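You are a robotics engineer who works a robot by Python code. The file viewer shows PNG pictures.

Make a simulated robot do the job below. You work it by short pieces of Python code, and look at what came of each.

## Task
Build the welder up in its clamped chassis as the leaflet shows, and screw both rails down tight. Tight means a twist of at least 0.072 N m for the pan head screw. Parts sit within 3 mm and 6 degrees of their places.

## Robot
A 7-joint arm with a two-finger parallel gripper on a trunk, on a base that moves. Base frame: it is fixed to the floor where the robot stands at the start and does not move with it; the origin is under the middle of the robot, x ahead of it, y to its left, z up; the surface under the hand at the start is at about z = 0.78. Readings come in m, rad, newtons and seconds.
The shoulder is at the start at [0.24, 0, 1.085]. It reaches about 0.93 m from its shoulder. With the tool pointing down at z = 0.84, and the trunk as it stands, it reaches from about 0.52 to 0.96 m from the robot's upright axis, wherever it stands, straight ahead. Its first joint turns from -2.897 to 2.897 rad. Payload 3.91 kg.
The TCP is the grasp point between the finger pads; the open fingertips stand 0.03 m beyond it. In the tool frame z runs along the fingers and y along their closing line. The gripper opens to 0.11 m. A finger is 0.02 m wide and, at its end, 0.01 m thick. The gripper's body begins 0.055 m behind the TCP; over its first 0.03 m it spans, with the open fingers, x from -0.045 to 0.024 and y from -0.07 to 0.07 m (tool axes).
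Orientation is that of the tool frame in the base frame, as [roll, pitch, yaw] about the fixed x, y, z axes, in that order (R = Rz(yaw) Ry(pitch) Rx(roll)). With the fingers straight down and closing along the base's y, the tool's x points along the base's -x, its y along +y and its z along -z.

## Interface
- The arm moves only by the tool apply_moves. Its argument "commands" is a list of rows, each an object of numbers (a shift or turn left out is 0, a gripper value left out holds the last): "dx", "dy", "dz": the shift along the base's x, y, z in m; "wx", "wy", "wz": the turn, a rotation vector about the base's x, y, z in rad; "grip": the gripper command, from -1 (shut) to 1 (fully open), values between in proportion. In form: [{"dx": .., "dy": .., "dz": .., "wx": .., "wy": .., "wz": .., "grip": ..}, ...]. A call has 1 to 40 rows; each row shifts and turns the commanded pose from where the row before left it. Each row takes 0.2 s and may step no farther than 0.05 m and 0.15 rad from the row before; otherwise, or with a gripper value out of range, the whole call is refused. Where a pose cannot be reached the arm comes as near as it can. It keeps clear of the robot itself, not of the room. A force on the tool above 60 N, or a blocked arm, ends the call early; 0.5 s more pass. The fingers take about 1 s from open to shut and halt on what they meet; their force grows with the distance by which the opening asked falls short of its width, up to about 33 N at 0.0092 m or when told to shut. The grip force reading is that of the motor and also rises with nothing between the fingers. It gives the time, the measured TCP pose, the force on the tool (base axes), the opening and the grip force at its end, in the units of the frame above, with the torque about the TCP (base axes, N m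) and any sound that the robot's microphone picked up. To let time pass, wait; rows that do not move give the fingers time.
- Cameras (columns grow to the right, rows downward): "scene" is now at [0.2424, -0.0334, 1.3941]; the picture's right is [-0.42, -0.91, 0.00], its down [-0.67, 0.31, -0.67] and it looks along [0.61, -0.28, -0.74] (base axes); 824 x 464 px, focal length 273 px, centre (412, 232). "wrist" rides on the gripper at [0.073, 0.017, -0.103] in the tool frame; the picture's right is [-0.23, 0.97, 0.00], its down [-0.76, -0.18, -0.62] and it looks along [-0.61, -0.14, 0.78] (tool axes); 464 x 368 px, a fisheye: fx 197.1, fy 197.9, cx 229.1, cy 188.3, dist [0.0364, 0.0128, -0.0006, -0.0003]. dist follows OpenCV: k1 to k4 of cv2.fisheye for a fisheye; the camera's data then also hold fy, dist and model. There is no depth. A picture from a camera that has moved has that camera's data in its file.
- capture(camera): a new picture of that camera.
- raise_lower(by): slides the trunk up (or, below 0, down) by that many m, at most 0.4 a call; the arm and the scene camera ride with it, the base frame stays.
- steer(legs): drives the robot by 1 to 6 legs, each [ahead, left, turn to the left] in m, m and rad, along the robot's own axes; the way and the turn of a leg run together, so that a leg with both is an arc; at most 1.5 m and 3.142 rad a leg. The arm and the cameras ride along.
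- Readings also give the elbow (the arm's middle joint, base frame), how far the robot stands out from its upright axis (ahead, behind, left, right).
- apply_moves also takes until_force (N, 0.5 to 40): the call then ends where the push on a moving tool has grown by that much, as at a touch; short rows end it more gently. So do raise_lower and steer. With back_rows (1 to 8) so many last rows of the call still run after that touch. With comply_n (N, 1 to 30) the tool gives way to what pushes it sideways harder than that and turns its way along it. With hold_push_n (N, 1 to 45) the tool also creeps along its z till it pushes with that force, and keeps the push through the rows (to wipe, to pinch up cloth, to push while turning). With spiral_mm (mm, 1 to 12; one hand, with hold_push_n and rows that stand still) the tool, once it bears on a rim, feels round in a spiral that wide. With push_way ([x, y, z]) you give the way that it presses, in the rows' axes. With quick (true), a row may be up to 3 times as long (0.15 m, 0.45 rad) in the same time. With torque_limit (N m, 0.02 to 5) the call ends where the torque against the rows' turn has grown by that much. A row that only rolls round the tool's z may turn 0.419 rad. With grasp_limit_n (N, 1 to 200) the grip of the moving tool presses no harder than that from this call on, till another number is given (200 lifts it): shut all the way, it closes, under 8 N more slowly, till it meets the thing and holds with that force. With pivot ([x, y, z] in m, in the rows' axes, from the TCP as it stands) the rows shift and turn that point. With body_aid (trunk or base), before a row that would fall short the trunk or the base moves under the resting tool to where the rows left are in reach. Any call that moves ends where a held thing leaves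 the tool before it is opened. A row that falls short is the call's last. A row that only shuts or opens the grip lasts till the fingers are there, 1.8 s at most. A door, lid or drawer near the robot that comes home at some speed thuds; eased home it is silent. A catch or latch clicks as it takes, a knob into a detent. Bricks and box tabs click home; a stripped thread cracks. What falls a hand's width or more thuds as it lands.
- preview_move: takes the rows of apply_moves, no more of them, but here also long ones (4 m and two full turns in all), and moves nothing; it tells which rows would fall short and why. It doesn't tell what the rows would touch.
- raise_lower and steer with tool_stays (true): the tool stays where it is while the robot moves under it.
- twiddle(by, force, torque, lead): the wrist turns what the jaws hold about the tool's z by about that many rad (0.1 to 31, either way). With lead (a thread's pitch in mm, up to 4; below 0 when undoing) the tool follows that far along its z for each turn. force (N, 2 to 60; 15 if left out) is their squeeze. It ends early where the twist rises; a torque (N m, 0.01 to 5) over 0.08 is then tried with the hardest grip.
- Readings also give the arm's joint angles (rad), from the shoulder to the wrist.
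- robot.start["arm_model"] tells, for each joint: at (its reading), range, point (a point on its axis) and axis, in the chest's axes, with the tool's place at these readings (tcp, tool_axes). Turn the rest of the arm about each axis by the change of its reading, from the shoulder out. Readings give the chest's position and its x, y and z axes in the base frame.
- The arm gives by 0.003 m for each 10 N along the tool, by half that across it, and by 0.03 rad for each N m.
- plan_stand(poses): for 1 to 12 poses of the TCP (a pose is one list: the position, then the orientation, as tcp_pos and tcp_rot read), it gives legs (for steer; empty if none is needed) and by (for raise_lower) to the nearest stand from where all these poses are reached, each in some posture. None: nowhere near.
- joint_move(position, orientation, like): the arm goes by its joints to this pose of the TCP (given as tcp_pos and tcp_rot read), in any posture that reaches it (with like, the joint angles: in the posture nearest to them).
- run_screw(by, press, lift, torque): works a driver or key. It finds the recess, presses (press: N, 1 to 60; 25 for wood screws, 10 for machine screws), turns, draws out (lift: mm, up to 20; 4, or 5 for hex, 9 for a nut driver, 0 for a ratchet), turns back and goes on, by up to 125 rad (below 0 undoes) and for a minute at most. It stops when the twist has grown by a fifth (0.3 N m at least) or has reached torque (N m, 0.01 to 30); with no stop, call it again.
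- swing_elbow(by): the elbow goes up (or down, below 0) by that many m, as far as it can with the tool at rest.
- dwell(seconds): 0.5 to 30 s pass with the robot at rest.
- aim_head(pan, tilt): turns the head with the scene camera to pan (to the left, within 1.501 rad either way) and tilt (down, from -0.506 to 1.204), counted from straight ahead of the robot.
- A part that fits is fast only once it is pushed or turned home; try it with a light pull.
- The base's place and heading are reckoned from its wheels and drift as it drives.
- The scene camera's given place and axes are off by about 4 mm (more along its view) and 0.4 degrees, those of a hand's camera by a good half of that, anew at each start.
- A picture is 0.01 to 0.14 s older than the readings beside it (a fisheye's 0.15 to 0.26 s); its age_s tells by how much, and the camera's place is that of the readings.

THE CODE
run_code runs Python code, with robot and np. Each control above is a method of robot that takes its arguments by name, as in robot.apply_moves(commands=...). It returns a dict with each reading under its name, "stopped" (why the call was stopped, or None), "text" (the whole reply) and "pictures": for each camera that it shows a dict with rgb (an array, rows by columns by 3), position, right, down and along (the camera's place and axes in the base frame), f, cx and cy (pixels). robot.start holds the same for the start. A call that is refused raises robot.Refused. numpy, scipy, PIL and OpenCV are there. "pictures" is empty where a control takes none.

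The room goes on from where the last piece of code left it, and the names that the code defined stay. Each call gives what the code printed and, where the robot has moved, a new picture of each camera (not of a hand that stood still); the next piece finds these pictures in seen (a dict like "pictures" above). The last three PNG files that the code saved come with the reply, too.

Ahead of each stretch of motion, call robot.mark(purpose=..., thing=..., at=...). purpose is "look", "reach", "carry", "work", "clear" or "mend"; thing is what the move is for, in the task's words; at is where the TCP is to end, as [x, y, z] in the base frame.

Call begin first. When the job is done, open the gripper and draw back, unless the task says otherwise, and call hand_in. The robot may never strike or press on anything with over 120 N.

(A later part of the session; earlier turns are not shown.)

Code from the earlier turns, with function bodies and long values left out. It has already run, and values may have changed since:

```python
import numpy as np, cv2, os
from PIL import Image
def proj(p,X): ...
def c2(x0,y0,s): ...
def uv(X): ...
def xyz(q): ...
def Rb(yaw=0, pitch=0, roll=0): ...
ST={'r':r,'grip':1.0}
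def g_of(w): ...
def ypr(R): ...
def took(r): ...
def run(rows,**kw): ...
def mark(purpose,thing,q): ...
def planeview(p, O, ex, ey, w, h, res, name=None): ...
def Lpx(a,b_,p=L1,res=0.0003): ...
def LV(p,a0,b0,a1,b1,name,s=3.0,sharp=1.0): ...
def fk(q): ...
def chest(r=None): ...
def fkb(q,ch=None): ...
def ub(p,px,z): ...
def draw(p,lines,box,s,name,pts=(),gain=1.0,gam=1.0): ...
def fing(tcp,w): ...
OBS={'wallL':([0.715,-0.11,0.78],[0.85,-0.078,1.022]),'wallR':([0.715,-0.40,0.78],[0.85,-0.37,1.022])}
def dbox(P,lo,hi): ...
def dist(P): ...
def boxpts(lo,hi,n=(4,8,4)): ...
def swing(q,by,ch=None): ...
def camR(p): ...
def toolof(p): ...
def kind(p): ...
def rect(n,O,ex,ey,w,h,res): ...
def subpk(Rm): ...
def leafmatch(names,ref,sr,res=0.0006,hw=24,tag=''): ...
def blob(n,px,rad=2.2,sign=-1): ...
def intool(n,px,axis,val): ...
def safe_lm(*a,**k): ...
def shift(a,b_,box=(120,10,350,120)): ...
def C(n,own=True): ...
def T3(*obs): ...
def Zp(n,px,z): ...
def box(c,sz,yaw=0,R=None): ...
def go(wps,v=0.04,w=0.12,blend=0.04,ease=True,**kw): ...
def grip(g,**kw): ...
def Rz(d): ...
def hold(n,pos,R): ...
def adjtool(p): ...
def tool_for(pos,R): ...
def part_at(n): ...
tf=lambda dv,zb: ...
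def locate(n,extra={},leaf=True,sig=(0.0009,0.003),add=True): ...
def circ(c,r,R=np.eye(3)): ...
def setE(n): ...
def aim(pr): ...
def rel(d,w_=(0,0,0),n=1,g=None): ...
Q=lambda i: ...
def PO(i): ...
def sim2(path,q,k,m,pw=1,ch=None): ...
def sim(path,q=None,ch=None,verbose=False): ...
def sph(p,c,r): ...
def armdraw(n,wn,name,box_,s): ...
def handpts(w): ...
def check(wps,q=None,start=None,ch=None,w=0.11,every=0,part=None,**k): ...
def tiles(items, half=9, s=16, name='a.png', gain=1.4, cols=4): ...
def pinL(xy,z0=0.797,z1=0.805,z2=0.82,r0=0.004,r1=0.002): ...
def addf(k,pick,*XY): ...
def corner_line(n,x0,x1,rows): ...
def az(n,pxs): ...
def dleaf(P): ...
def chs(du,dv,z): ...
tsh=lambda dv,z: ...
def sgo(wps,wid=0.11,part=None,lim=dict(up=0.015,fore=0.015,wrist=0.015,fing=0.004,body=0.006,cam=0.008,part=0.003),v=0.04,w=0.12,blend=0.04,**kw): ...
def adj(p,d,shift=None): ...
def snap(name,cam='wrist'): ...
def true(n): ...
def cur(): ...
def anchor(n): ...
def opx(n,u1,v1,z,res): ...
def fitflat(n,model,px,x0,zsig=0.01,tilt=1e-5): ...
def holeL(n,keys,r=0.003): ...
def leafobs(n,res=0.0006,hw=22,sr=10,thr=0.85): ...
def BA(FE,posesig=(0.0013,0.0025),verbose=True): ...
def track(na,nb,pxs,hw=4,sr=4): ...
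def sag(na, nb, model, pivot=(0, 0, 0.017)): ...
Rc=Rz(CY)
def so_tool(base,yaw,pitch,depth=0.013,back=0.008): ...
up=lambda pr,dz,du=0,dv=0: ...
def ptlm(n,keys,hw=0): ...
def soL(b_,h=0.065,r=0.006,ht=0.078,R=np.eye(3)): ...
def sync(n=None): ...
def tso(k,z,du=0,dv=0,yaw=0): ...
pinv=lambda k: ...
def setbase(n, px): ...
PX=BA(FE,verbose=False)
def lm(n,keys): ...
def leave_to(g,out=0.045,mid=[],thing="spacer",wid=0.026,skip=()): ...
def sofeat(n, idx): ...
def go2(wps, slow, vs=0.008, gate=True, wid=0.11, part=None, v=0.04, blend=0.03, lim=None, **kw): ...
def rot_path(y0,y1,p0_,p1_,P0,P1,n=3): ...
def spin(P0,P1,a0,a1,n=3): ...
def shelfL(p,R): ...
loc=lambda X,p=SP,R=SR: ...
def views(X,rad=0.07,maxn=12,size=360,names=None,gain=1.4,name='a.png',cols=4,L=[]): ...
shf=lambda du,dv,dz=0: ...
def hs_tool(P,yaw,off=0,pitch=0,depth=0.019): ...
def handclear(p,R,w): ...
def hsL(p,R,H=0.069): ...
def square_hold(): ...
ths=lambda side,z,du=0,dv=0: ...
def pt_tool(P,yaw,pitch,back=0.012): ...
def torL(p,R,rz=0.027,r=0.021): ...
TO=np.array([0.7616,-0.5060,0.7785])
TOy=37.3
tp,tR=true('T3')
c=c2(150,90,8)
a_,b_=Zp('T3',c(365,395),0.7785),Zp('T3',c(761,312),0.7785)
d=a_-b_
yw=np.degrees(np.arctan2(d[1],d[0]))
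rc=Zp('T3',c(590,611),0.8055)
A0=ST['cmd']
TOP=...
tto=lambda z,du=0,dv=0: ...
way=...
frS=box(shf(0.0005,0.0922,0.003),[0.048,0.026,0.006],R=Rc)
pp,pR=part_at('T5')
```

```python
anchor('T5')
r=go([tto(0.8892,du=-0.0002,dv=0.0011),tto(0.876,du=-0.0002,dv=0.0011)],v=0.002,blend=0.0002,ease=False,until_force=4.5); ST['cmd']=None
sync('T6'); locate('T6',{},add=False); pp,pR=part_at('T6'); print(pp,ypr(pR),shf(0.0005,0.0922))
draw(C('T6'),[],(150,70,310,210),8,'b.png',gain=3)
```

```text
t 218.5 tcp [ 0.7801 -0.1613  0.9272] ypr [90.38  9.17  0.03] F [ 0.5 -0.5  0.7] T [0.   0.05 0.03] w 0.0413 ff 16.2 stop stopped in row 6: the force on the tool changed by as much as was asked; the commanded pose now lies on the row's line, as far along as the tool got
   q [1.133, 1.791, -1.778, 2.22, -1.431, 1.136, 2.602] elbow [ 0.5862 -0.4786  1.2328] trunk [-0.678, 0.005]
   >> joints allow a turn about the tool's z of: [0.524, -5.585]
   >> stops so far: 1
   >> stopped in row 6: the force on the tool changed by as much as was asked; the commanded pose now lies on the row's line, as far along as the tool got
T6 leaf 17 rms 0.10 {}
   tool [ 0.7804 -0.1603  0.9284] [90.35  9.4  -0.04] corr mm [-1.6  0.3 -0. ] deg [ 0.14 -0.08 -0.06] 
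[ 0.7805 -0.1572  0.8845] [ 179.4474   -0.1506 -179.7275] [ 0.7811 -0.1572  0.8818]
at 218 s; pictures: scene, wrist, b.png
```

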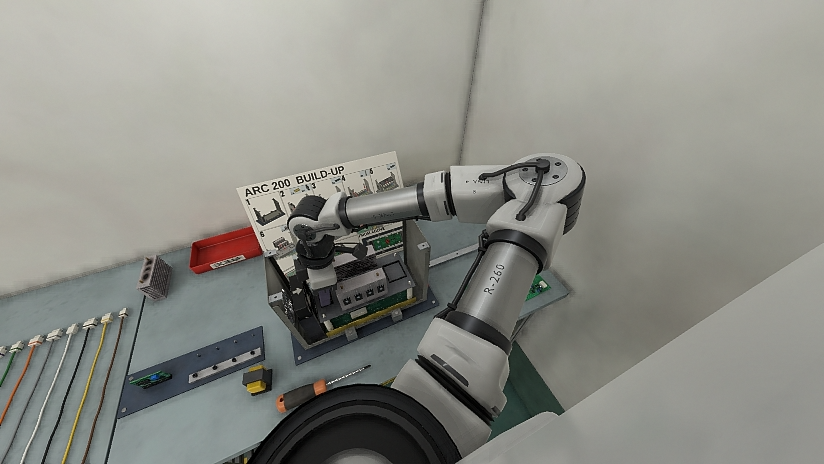

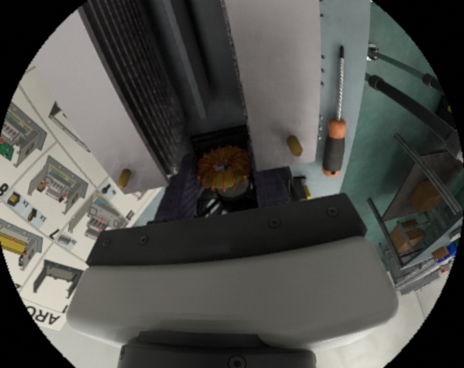

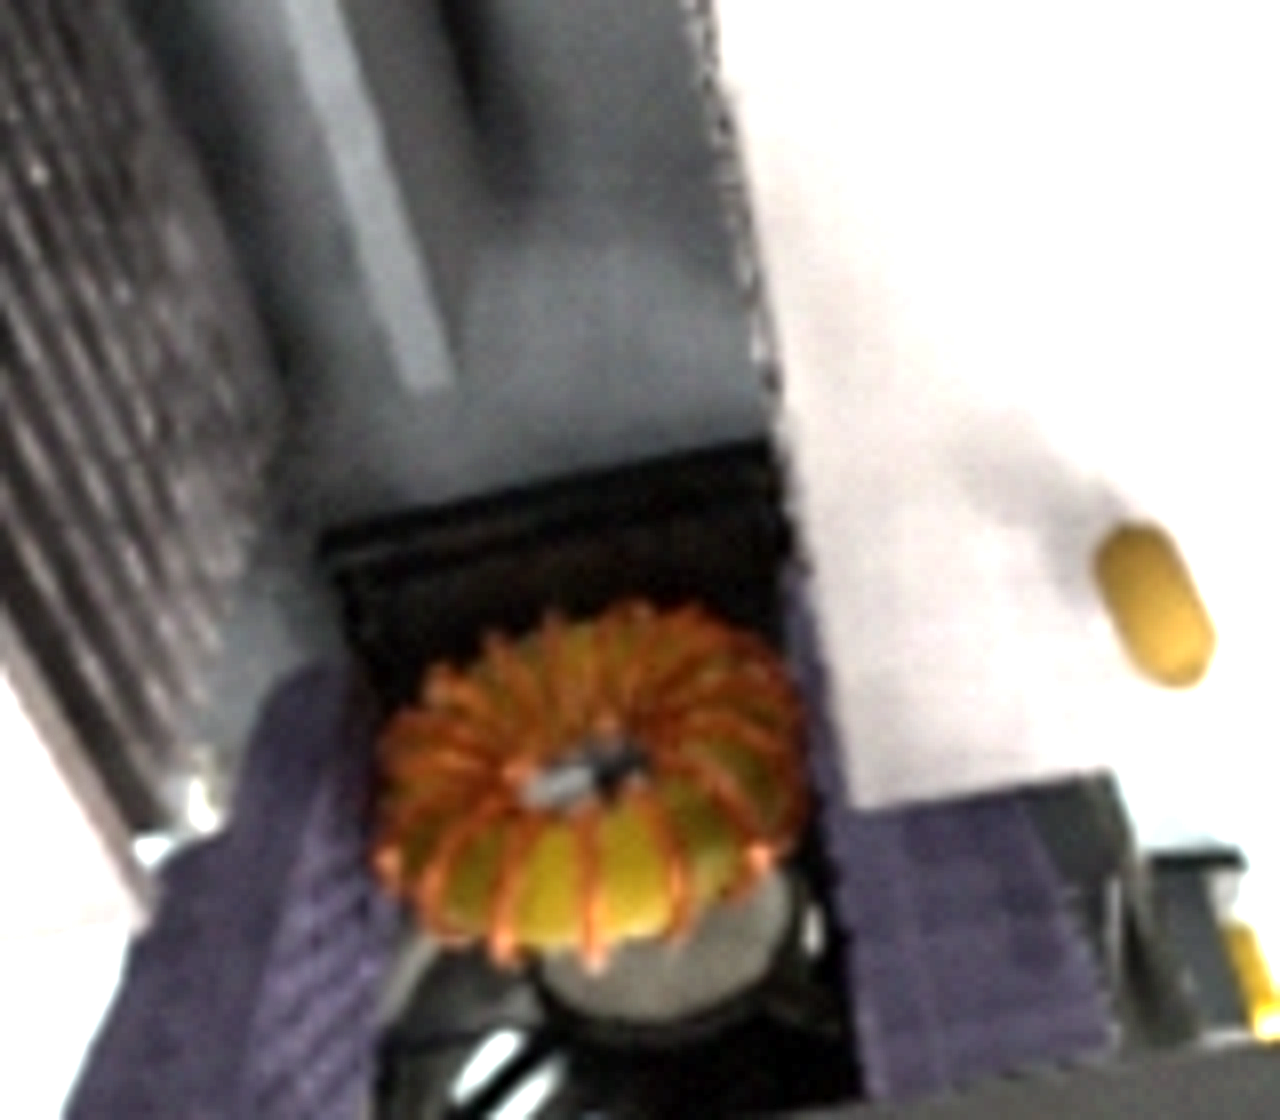

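```python
anchor('T6'); A0=ST['cmd']
XF,XFy=np.array([0.692,0.0296,0.7785]),-8.5
G=pt_tool(XF+[0,0,0.034],-90+XFy,15)
way=[up(A0,0.055,0,-0.004),(np.array([0.775,-0.165,1.09]),Rb(-250,10),g_of(0.064))]+rot_path(-250,-135,10,13,[0.775,-0.165,1.09],[0.715,0.04,1.09],3)+[(np.array([0.697,0.045,0.97]),Rb(-105,15)),up(G,0.085)]
mark("clear","toroid",A0[0]+[0,0,0.055])
grip(g_of(0.054))
sync('T7')
mark("reach","transformer",G[0])
go2(way,[up(G,0.055)],vs=0.01,wid=0.06,blend=0.03)
OBS['tor']=([0.759,-0.168,0.88],[0.802,-0.146,0.933])
sync('X1')
def xfL(p,R): return box(p+R@[0,0,0.002],[0.046,0.038,0.004],R=R)+[(L,(0,255,0)) for L in box(p+R@[0,0,0.028],[0.019,0.038,0.05],R=R)]
draw(C('X1'),xfL(XF,Rz(XFy)),(130,30,330,210),7,'a.png',gain=1.3,pts=[PX[k] for k in PX if k.startswith(('jig','bolt')) or k in('so1b','so2b')])
draw(C('T7'),[],(150,70,310,210),6,'b.png',gain=3)
```

```text
t 219.2 tcp [ 0.7801 -0.1613  0.9272] ypr [90.38  9.17  0.03] F [ 0.   0.  -0.2] T [-0.02 -0.02  0.01] w 0.0542 ff 0.1 stop None
   q [1.133, 1.791, -1.778, 2.22, -1.431, 1.136, 2.602] elbow [ 0.5862 -0.4786  1.2328] trunk [-0.678, 0.005]
   >> mean force: [-0.07, -0.19, 0.14]
   >> joints allow a turn about the tool's z of: [0.524, -5.585]
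   >> stops so far: 1
rows 30 min {'up': 0.132, 'fore': 0.058, 'wrist': 0.113, 'fing': 0.01, 'body': 0.023, 'cam': 0.049} maxerr 0.0000 qend [ 0.34  1.65 -1.83  2.14 -1.55  1.55  0.38] el [ 0.751 -0.258  1.179]
t 226.0 tcp [0.6907 0.0344 0.8827] ypr [-98.36  14.84   0.09] F [ 0.2 -1.  -0.3] T [-0.02  0.01  0.01] w 0.0644 ff 0.1 stop None
   q [0.354, 1.583, -1.815, 2.14, -1.597, 1.6, 0.377] elbow [ 0.7515 -0.2644  1.1629] trunk [-0.678, 0.005]
   >> joints allow a turn about the tool's z of: [2.618, -3.316]
   >> stops so far: 1
   reading - aim mm [-2.   0.2 -2.2]
at 226 s; pictures: scene, wrist, a.png, b.png
```

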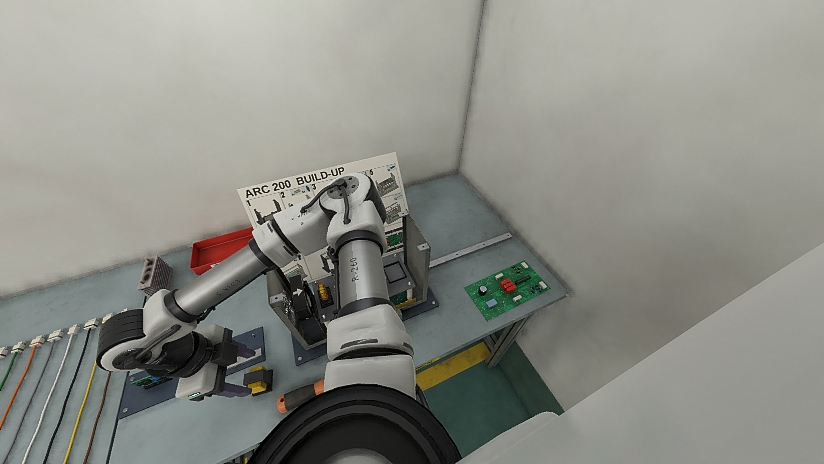

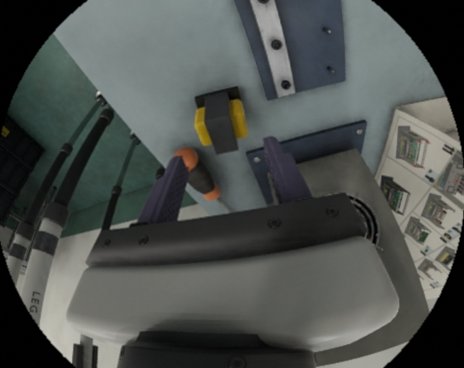

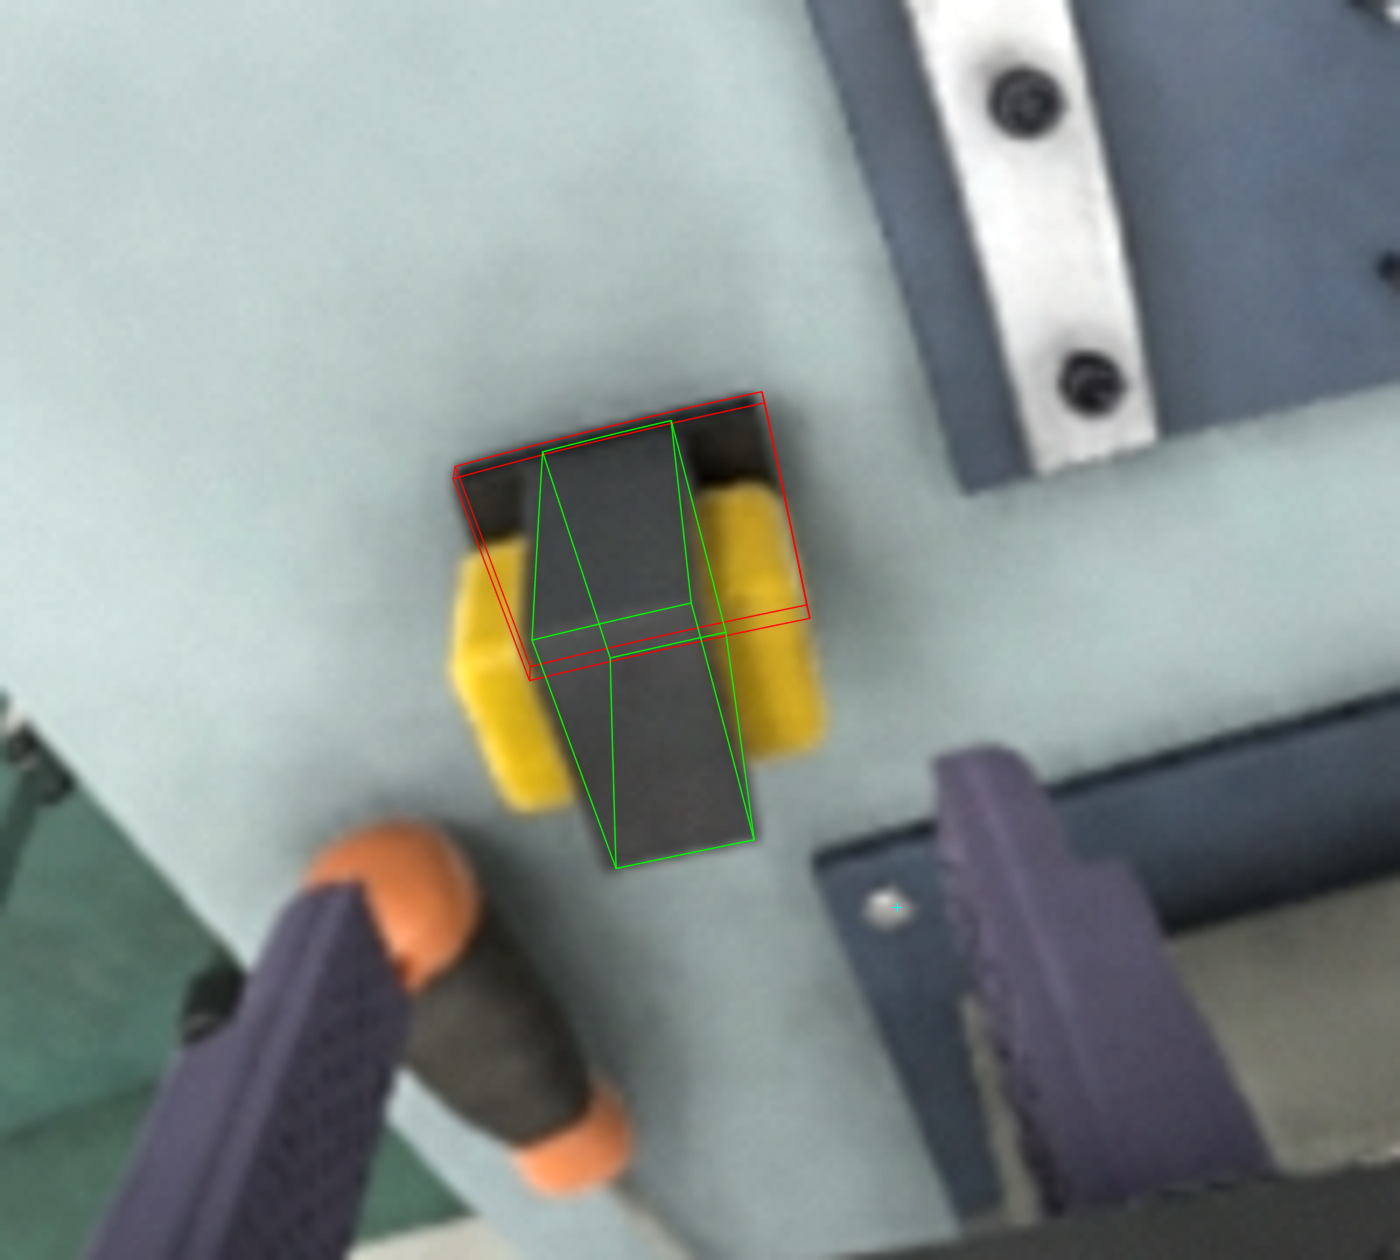

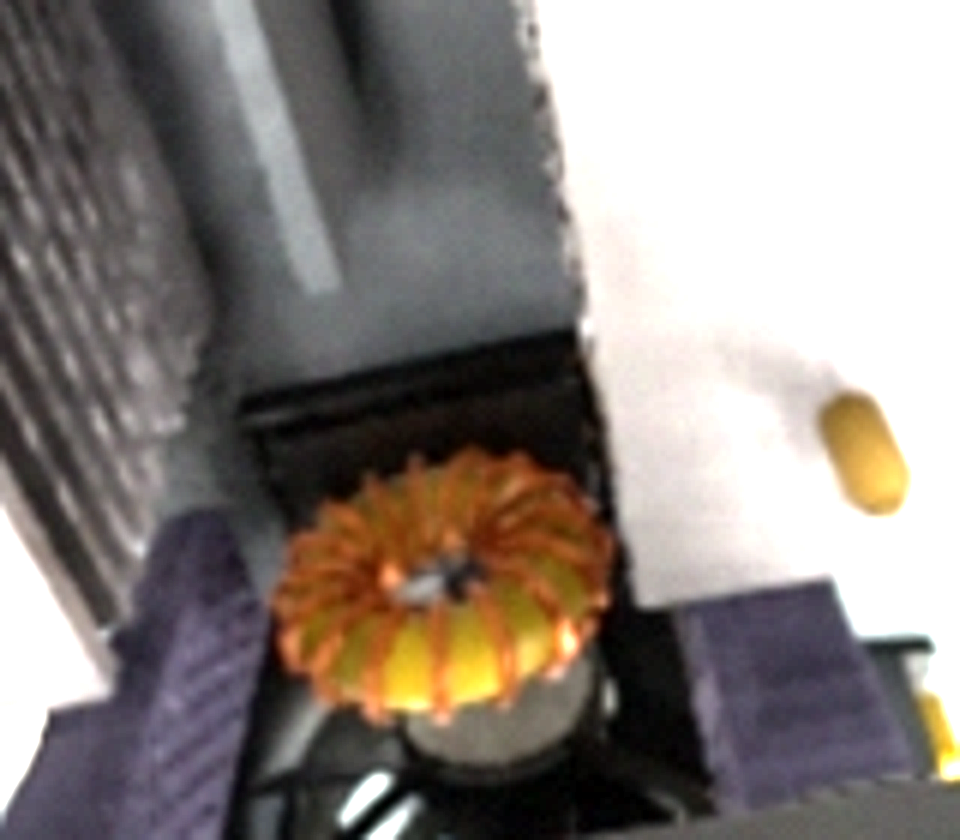

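```python
c=c2(130,30,7)
XM=[[-0.023,0.019,0],[0.023,0.019,0],[0.01,-0.019,0.053],[-0.01,-0.019,0.053]]
xp,xR=fitflat('X1',XM,[c(455,468),c(757,393),c(756,840),c(612,870)],[*XF,XFy],zsig=0.001)
XF=xp; XFy=np.degrees(np.arctan2(xR[1,0],xR[0,0]))
G=pt_tool(XF+[0,0,0.032],-90+XFy,15); anchor('X1')
sgo([up(G,0.035),G],wid=0.064,v=0.011,blend=0.004)
grip(-1,grasp_limit_n=25)
sync('X2')
draw(C('X2'),xfL(XF,Rz(XFy)),(150,70,310,230),8,'a.png',gain=1.5)
```

```text
X1 pose [0.6916 0.0293 0.7781] yaw -8.18 tilt [ 0. -0.] res [-0.2   0.16  0.26 -0.02  0.02 -0.1  -0.08 -0.01]
rows 7 min {'up': 0.099, 'fore': 0.004, 'wrist': 0.119, 'fing': 0.088, 'body': 0.072, 'cam': 0.164} maxerr 0.0001 qend [ 0.33  1.51 -1.93  2.09 -1.71  1.54  0.38] el [ 0.752 -0.255  1.131]
Traceback (most recent call last):
  File "code137", line 6, in <module>
    sgo([up(G,0.035),G],wid=0.064,v=0.011,blend=0.004)
    ~~~^^^^^^^^^^^^^^^^^^^^^^^^^^^^^^^^^^^^^^^^^^^^^^^
  File "code54", line 8, in sgo
    if bad or err>0.002: raise RuntimeError('not moved: too close %s err %s'%(bad,err))
                         ^^^^^^^^^^^^^^^^^^^^^^^^^^^^^^^^^^^^^^^^^^^^^^^^^^^^^^^^^^^^^^
RuntimeError: not moved: too close {'fore': 0.004} err 0.0001
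at 226 s; pictures: none, as the robot has not moved
```

```python
q0=np.array(ST['r']['joint angles'])
for by in (0.04,0.06,0.08):
    print(by,end=' '); check([up(G,0.035),G],q=swing(q0,by),w=0.064,v=0.011,blend=0.004)
cmd=ST['cmd']
took(robot.swing_elbow(by=0.06)); ST['cmd']=None
sync('X1b')
draw(C('X1b'),xfL(XF,Rz(XFy)),(130,30,330,210),7,'a.png',gain=1.3)
```

```text
0.04 rows 7 min {'up': 0.136, 'fore': 0.023, 'wrist': 0.119, 'fing': 0.088, 'body': 0.072, 'cam': 0.164} maxerr 0.0001 qend [ 0.28  1.62 -2.    2.09 -1.64  1.42  0.39] el [ 0.757 -0.241  1.169]
0.06 rows 7 min {'up': 0.149, 'fore': 0.033, 'wrist': 0.119, 'fing': 0.088, 'body': 0.072, 'cam': 0.164} maxerr 0.0001 qend [ 0.26  1.68 -2.04  2.09 -1.6   1.35  0.39] el [ 0.757 -0.231  1.189]
0.08 rows 7 min {'up': 0.156, 'fore': 0.041, 'wrist': 0.119, 'fing': 0.088, 'body': 0.072, 'cam': 0.164} maxerr 0.0001 qend [ 0.23  1.72 -2.07  2.09 -1.57  1.3   0.39] el [ 0.757 -0.223  1.204]
t 227.0 tcp [0.6905 0.0343 0.8831] ypr [-98.36  14.73   0.09] F [-0.1 -0.2  0. ] T [-0.01 -0.    0.  ] w 0.0644 ff 0.0 stop None
   q [0.309, 1.745, -1.901, 2.143, -1.501, 1.44, 0.374] elbow [ 0.7506 -0.2494  1.2119] trunk [-0.678, 0.005]
   >> stops so far: 1
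at 227 s; pictures: scene, wrist, a.png
```

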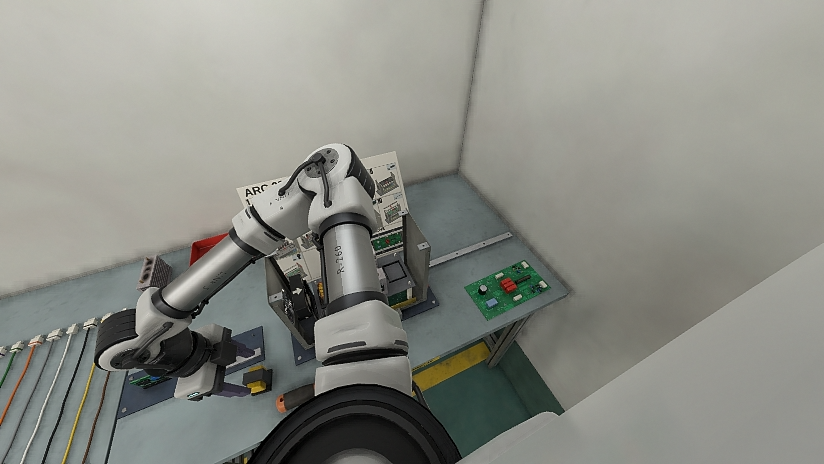

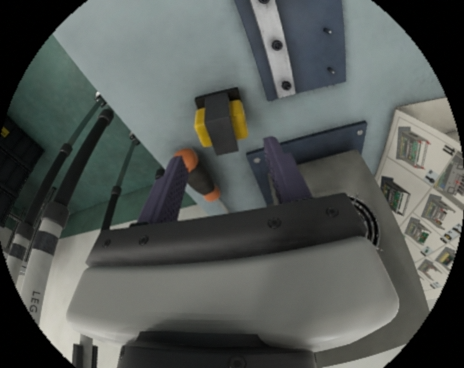

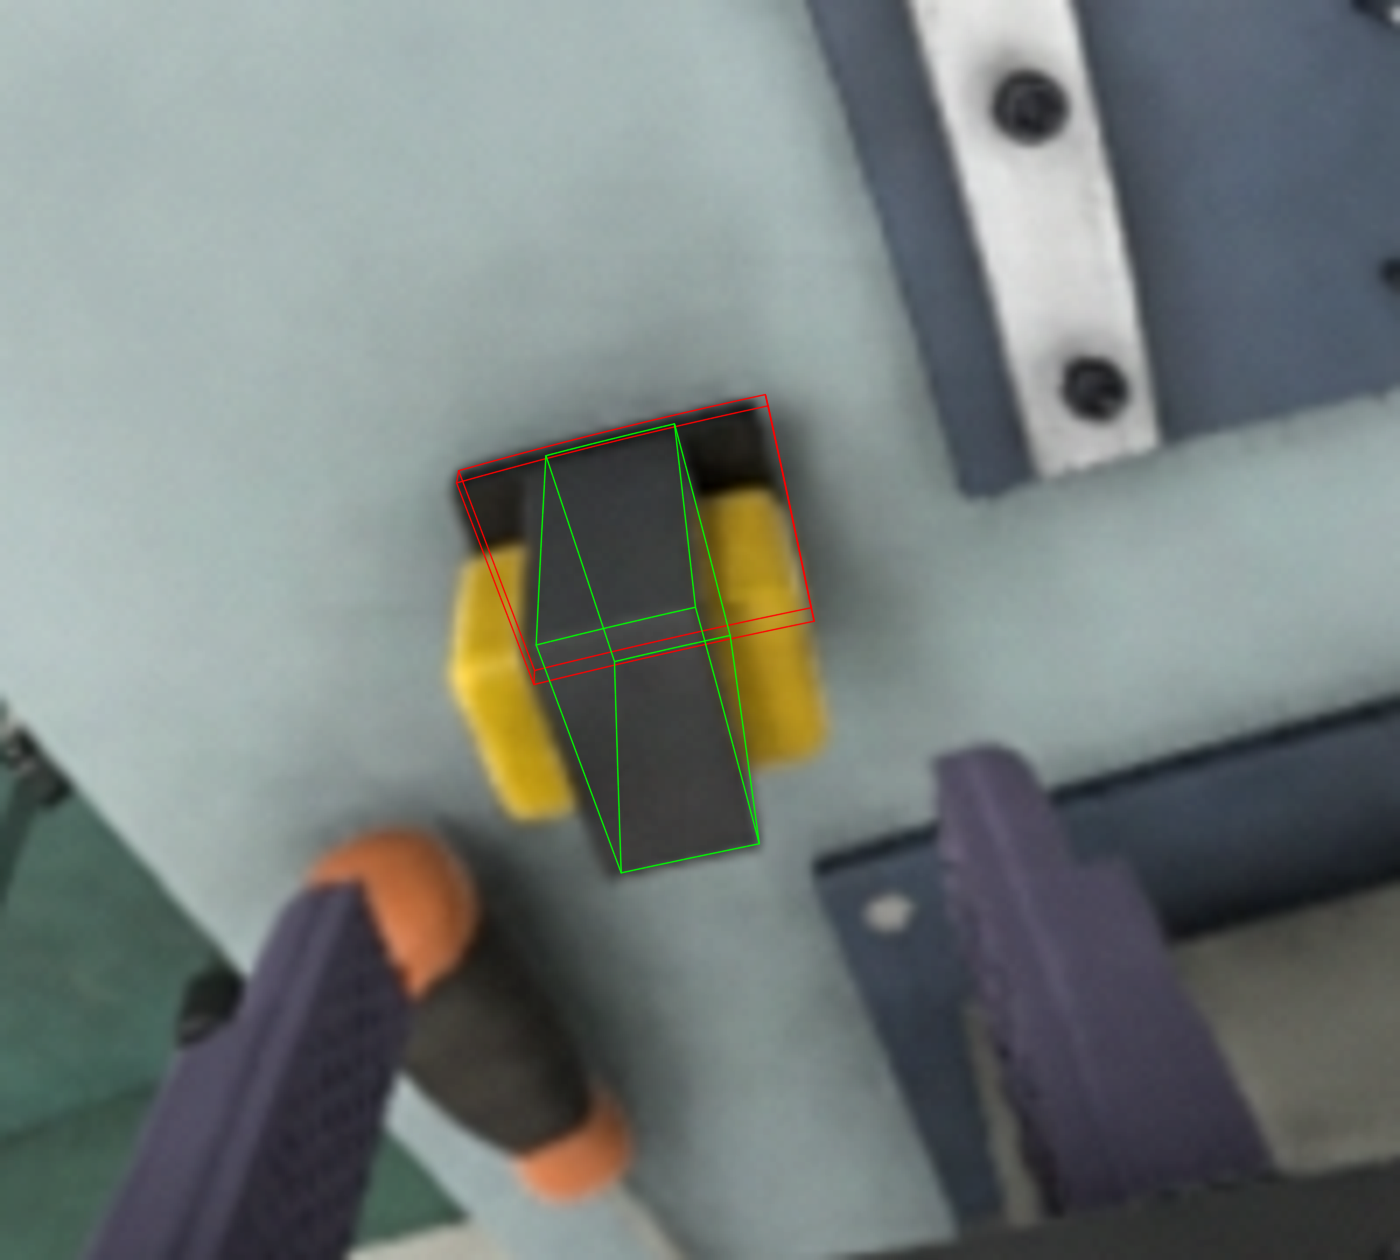

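```python
xp,xR=fitflat('X1b',XM,[c(455,474),c(758,399),c(758,846),c(613,877)],[*XF,XFy],zsig=0.001)
XF=xp; XFy=np.degrees(np.arctan2(xR[1,0],xR[0,0]))
G=pt_tool(XF+[0,0,0.032],-90+XFy,15); anchor('X1b')
sgo([up(G,0.035),G],wid=0.064,v=0.011,blend=0.004)
grip(-1,grasp_limit_n=25)
sync('X2')
draw(C('X2'),xfL(XF,Rz(XFy)),(150,70,310,230),8,'a.png',gain=1.5)
```

```text
X1b pose [0.6906 0.0288 0.7779] yaw -8.02 tilt [0. 0.] res [-0.12  0.17  0.22 -0.09 -0.07 -0.02 -0.02 -0.04]
rows 7 min {'up': 0.145, 'fore': 0.029, 'wrist': 0.119, 'fing': 0.087, 'body': 0.072, 'cam': 0.164} maxerr 0.0001 qend [ 0.27  1.66 -2.02  2.09 -1.61  1.38  0.39] el [ 0.756 -0.236  1.18 ]
t 228.8 tcp [0.6927 0.0346 0.8276] ypr [-97.79  14.9    0.15] F [-0.1 -0.4  0. ] T [-0.02 -0.    0.03] w 0.0644 ff 0.1 stop None
   q [0.269, 1.665, -2.012, 2.093, -1.611, 1.382, 0.382] elbow [ 0.7569 -0.2361  1.1806] trunk [-0.678, 0.005]
   >> joints allow a turn about the tool's z of: [2.618, -3.316]
   >> stops so far: 1
   reading - aim mm [1.4 1.1 0.4] deg [ 0.08 -0.16  0.27]
t 230.2 tcp [0.6916 0.0343 0.8275] ypr [-97.79  14.9    0.15] F [0. 0. 0.] T [-0.01  0.03 -0.01] w 0.0459 ff 22.9 stop None
   q [0.272, 1.665, -2.012, 2.096, -1.613, 1.382, 0.382] elbow [ 0.7555 -0.2371  1.1777] trunk [-0.678, 0.005]
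   >> mean force: [0.12, 0.22, -0.04]
   >> joints allow a turn about the tool's z of: [2.618, -3.316]
   >> stops so far: 1
at 230 s; pictures: scene, wrist, a.png
```

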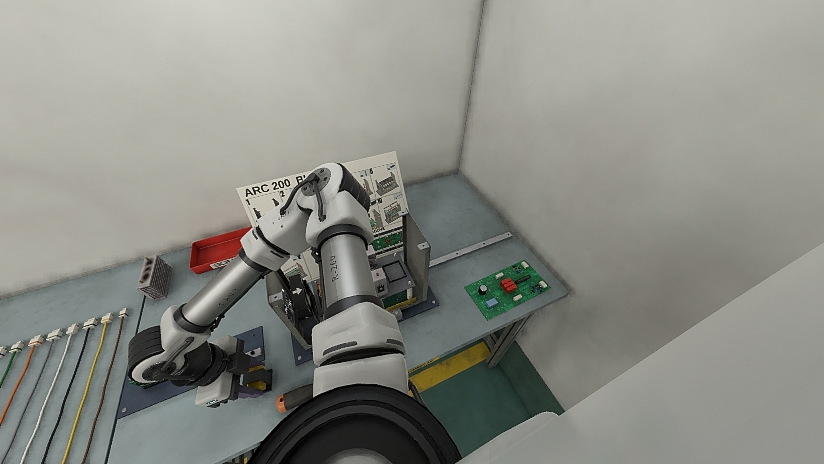

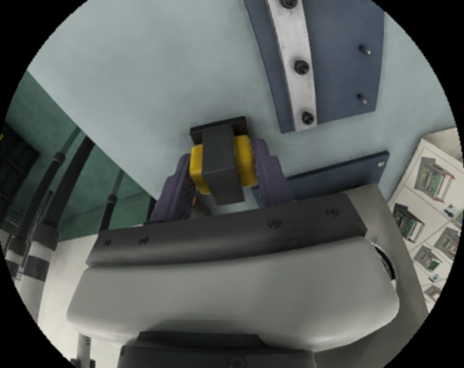

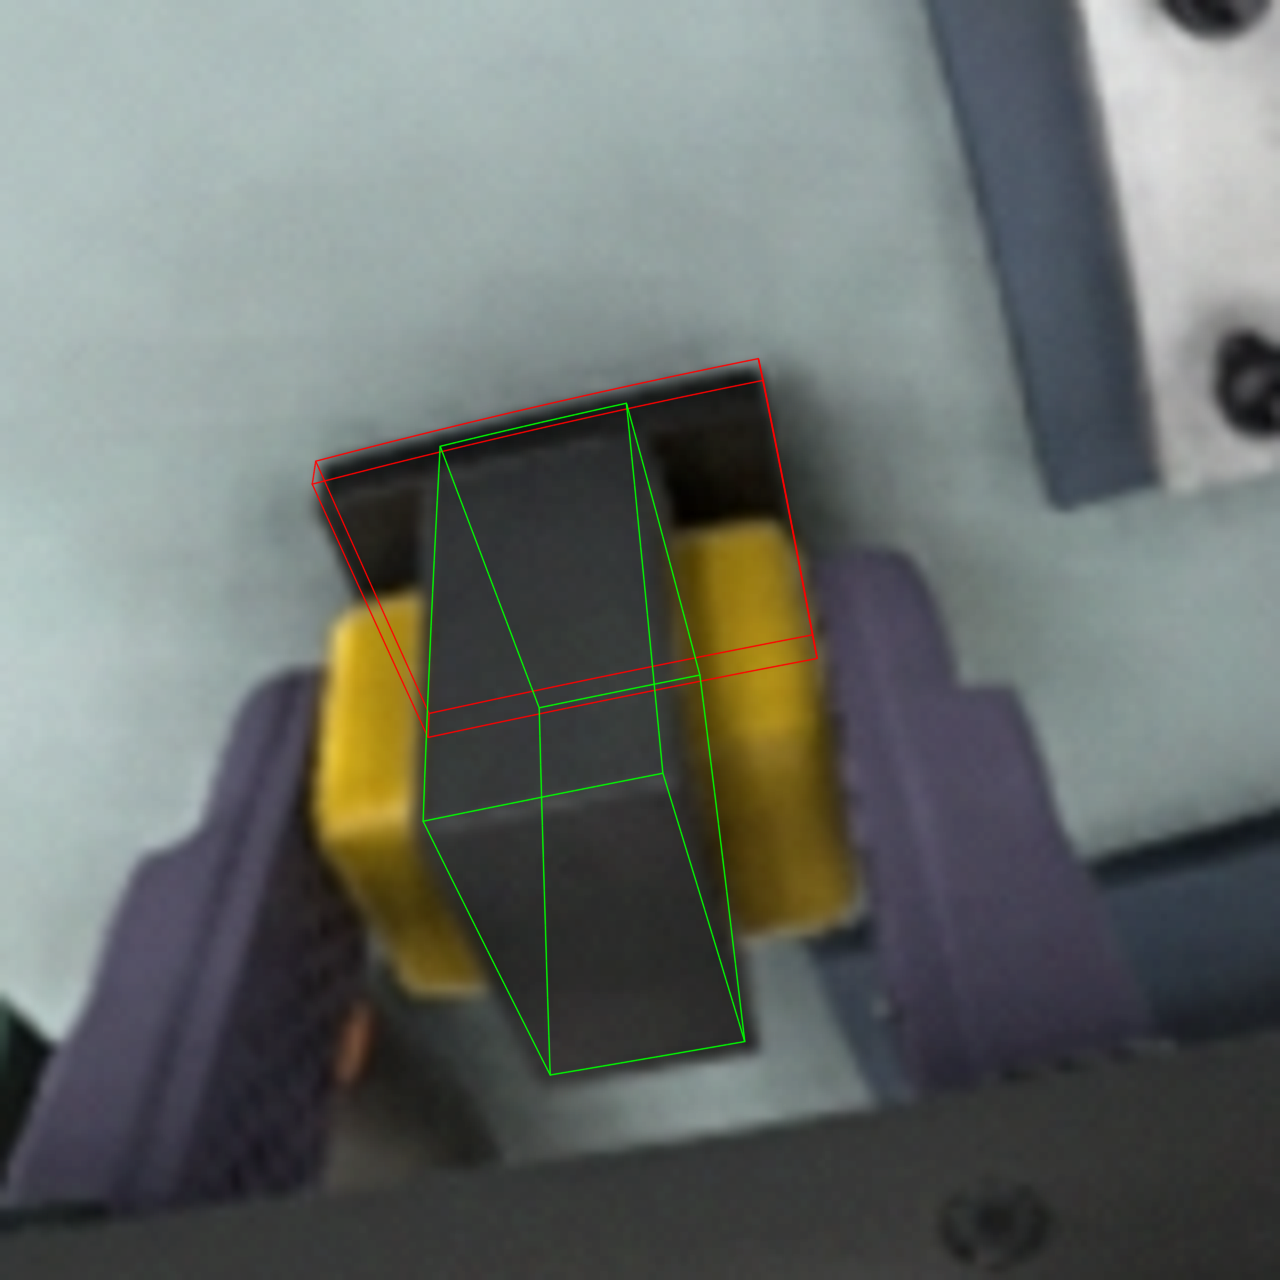

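```python
c=c2(150,70,8)
xp,xR=fitflat('X2',XM,[c(317,471),c(759,366),c(761,1049),c(548,1087)],[*XF,XFy],zsig=0.0005)
hold('X2',xp,xR); square_hold(); anchor('X2'); A0=ST['cmd']; print(ST['held'][0])
XP=boxpts([-0.023,-0.019,0],[0.023,0.019,0.053],(4,4,4))
txf=lambda z,du=0,dv=0:tool_for(shf(du,-0.0835+dv)*[1,1,0]+[0,0,z],Rc)
mark("carry","transformer",txf(0.884)[0])
way=[up(A0,0.04),tool_for([0.70,0.02,1.02],Rz(-7)),tool_for([0.725,-0.03,1.065],Rz(-5)),tool_for([0.765,-0.16,1.06],Rz(-2)),txf(1.0,dv=0.025),txf(0.97,dv=0.0),txf(0.93)]
go2(way,[txf(0.902)],vs=0.008,wid=0.046,part=XP,blend=0.02,v=0.035)
sync('X3'); locate('X3',{},add=False); pp,pR=part_at('X3'); print(pp,ypr(pR),shf(0,-0.0835))
frB=box(shf(0,-0.0835,0.005),[0.052,0.0445,0.006],R=Rc)
draw(C('X3'),xfL(pp,pR)+[(L,(0,128,255)) for L in frB],(150,60,310,220),8,'a.png',gain=2)
```

```text
X2 pose [0.6908 0.0283 0.7787] yaw -7.33 tilt [-0.  0.] res [ 0.09  0.12  0.08 -0.1  -0.61  0.03  0.46 -0.17]
squared by deg [ 0.12 -0.    0.59]
[0.0071 0.     0.0486]
rows 23 min {'up': 0.152, 'fore': 0.039, 'wrist': 0.119, 'fing': 0.015, 'body': 0.015, 'cam': 0.052, 'part': 0.014} maxerr 0.0000 qend [ 1.35  1.73 -1.69  2.19 -1.68  1.58 -0.71] el [ 0.518 -0.515  1.214]
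t 232.4 tcp [0.7001 0.027  1.0427] ypr [-97.05  15.01   0.09] F [-0.3 -0.3  0.3] T [ 0.02 -0.01  0.03] w 0.0106 ff 0.0 stop stopped in row 9: the held thing left the tool; the commanded pose is now the measured one
   q [0.429, 1.957, -1.553, 2.14, -1.171, 1.635, 0.244] elbow [ 0.7188 -0.2768  1.2975] trunk [-0.678, 0.005]
   >> joints allow a turn about the tool's z of: [2.793, -3.316]
   >> stops so far: 1
   >> stopped in row 9: the held thing left the tool; the commanded pose is now the measured one
X3 leaf 64 rms 0.12 {}
   tool [0.7005 0.0266 1.0433] [-97.26  15.02   0.2 ] corr mm [-0.9 -0.3 -1.3] deg [ 0.07 -0.07 -0.12] 
[0.7    0.0209 0.9945] [ 172.793    -0.1979 -179.8669] [ 0.7792 -0.3329  0.8818]
at 232 s; pictures: scene, wrist, a.png
```

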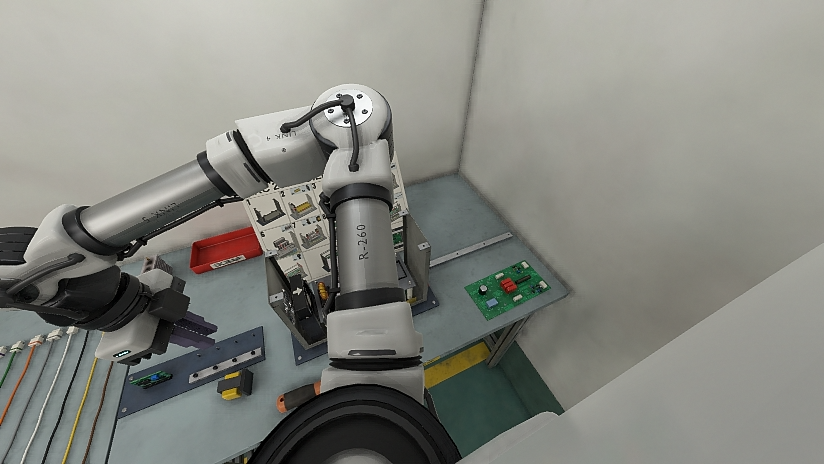

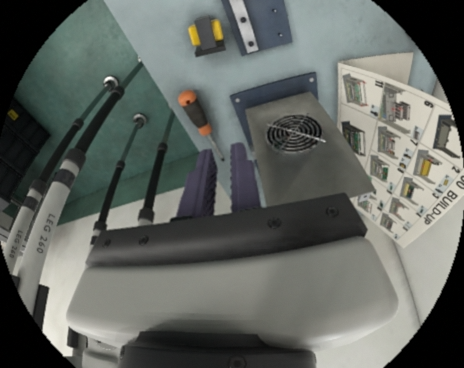

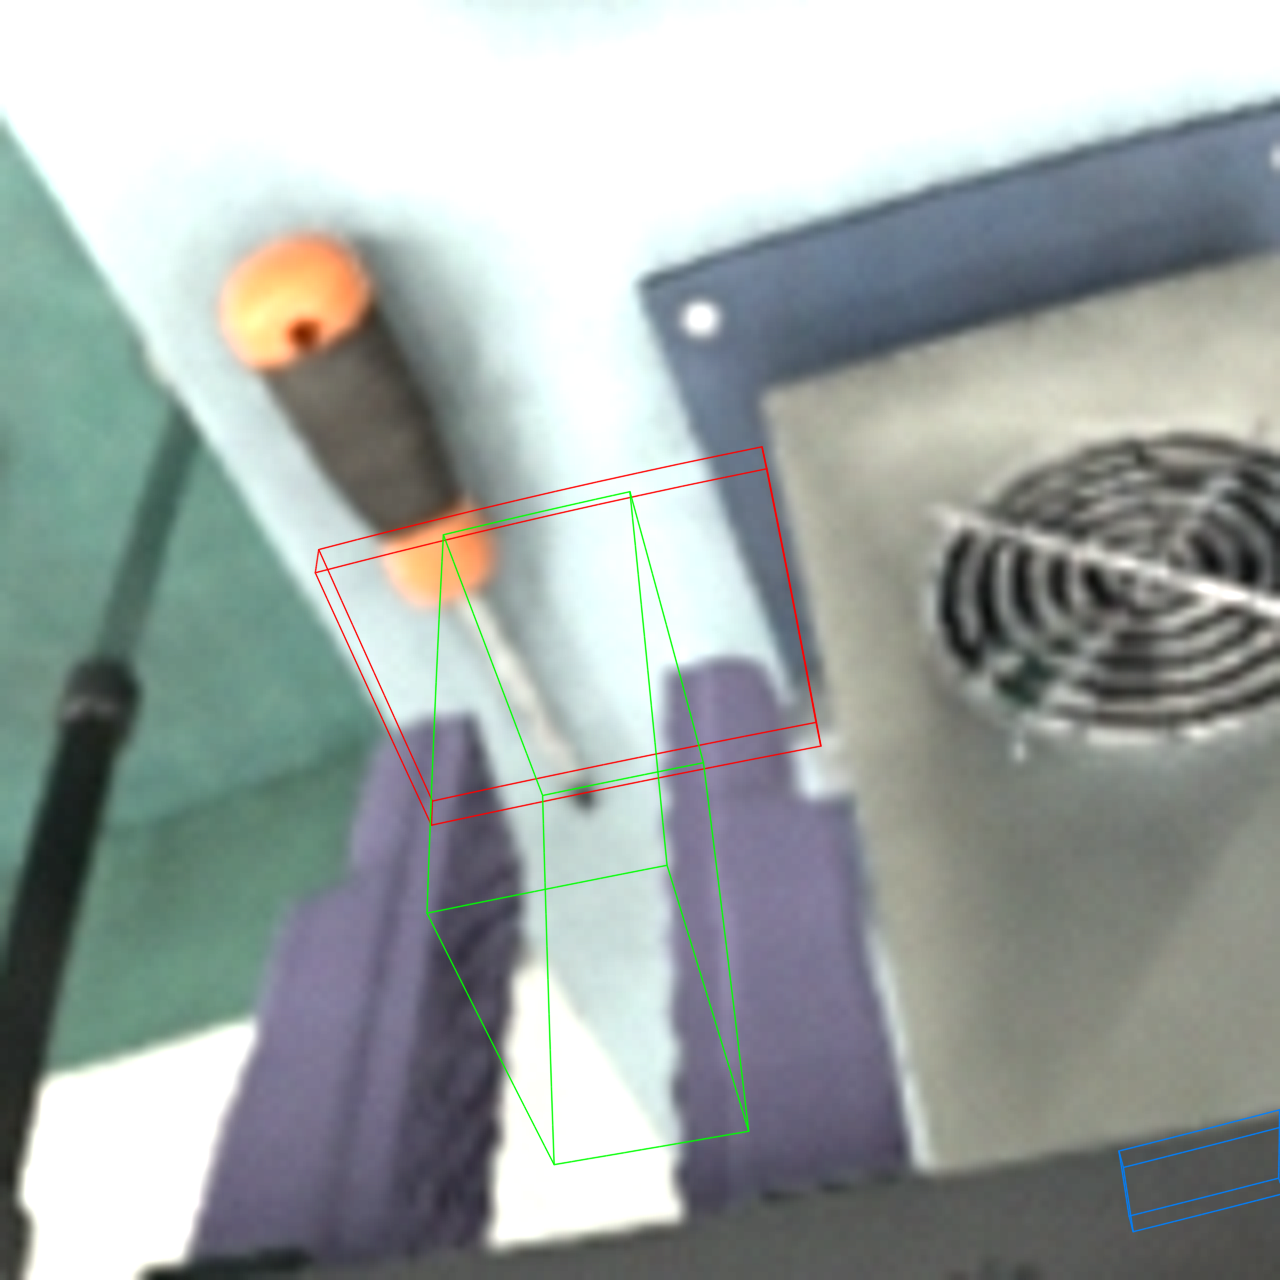

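```python
print(ST['r']['text'])
snap('S10','scene')
a=draw(C('X3'),[],(175,0,275,75),10,None,gain=1.4)
m=proj(C('S10'),xyz([0.70,0.06,0.79])).astype(int)
b=draw(C('S10'),[],(m[0]-50,m[1]-38,m[0]+50,m[1]+37),10,None,gain=1.4); print(m)
Image.fromarray(a).save('a.png'); Image.fromarray(b).save('b.png')
```

```text
time: 232.4
tcp_pos: [0.7, -0.0586, 1.0439]
tcp_rot: [3.14, 0.262, 1.327]
contact_force: [-0.3, -0.3, 0.3]
wrist_torque: [0.02, -0.01, 0.03]
grip_width: 0.0106
finger_force: 0.0
joint angles: [0.429, 1.957, -1.553, 2.14, -1.171, 1.635, 0.244]
elbow: [0.6798, -0.3622, 1.2975]
joints allow a turn about the tool's z of: [2.793, -3.316]
trunk travel left (down, up): [-0.678, 0.005]
robot x, y, heading: [0.1357, -0.197, -0.107]
stands out: [0.634, 0.34, 0.34, 0.34]
chest position: [0.2751, -0.2116, 1.1638]
chest axes: [[0.9942, -0.1079, 0.0], [0.1079, 0.9942, -0.0003], [0.0, 0.0003, 1.0]]
head pan, tilt: [-0.431, 0.834]
stops so far: 1
stopped in row 9: the held thing left the tool; the commanded pose is now the measured one
[245 383]
at 233 s; pictures: a.png, b.png
```

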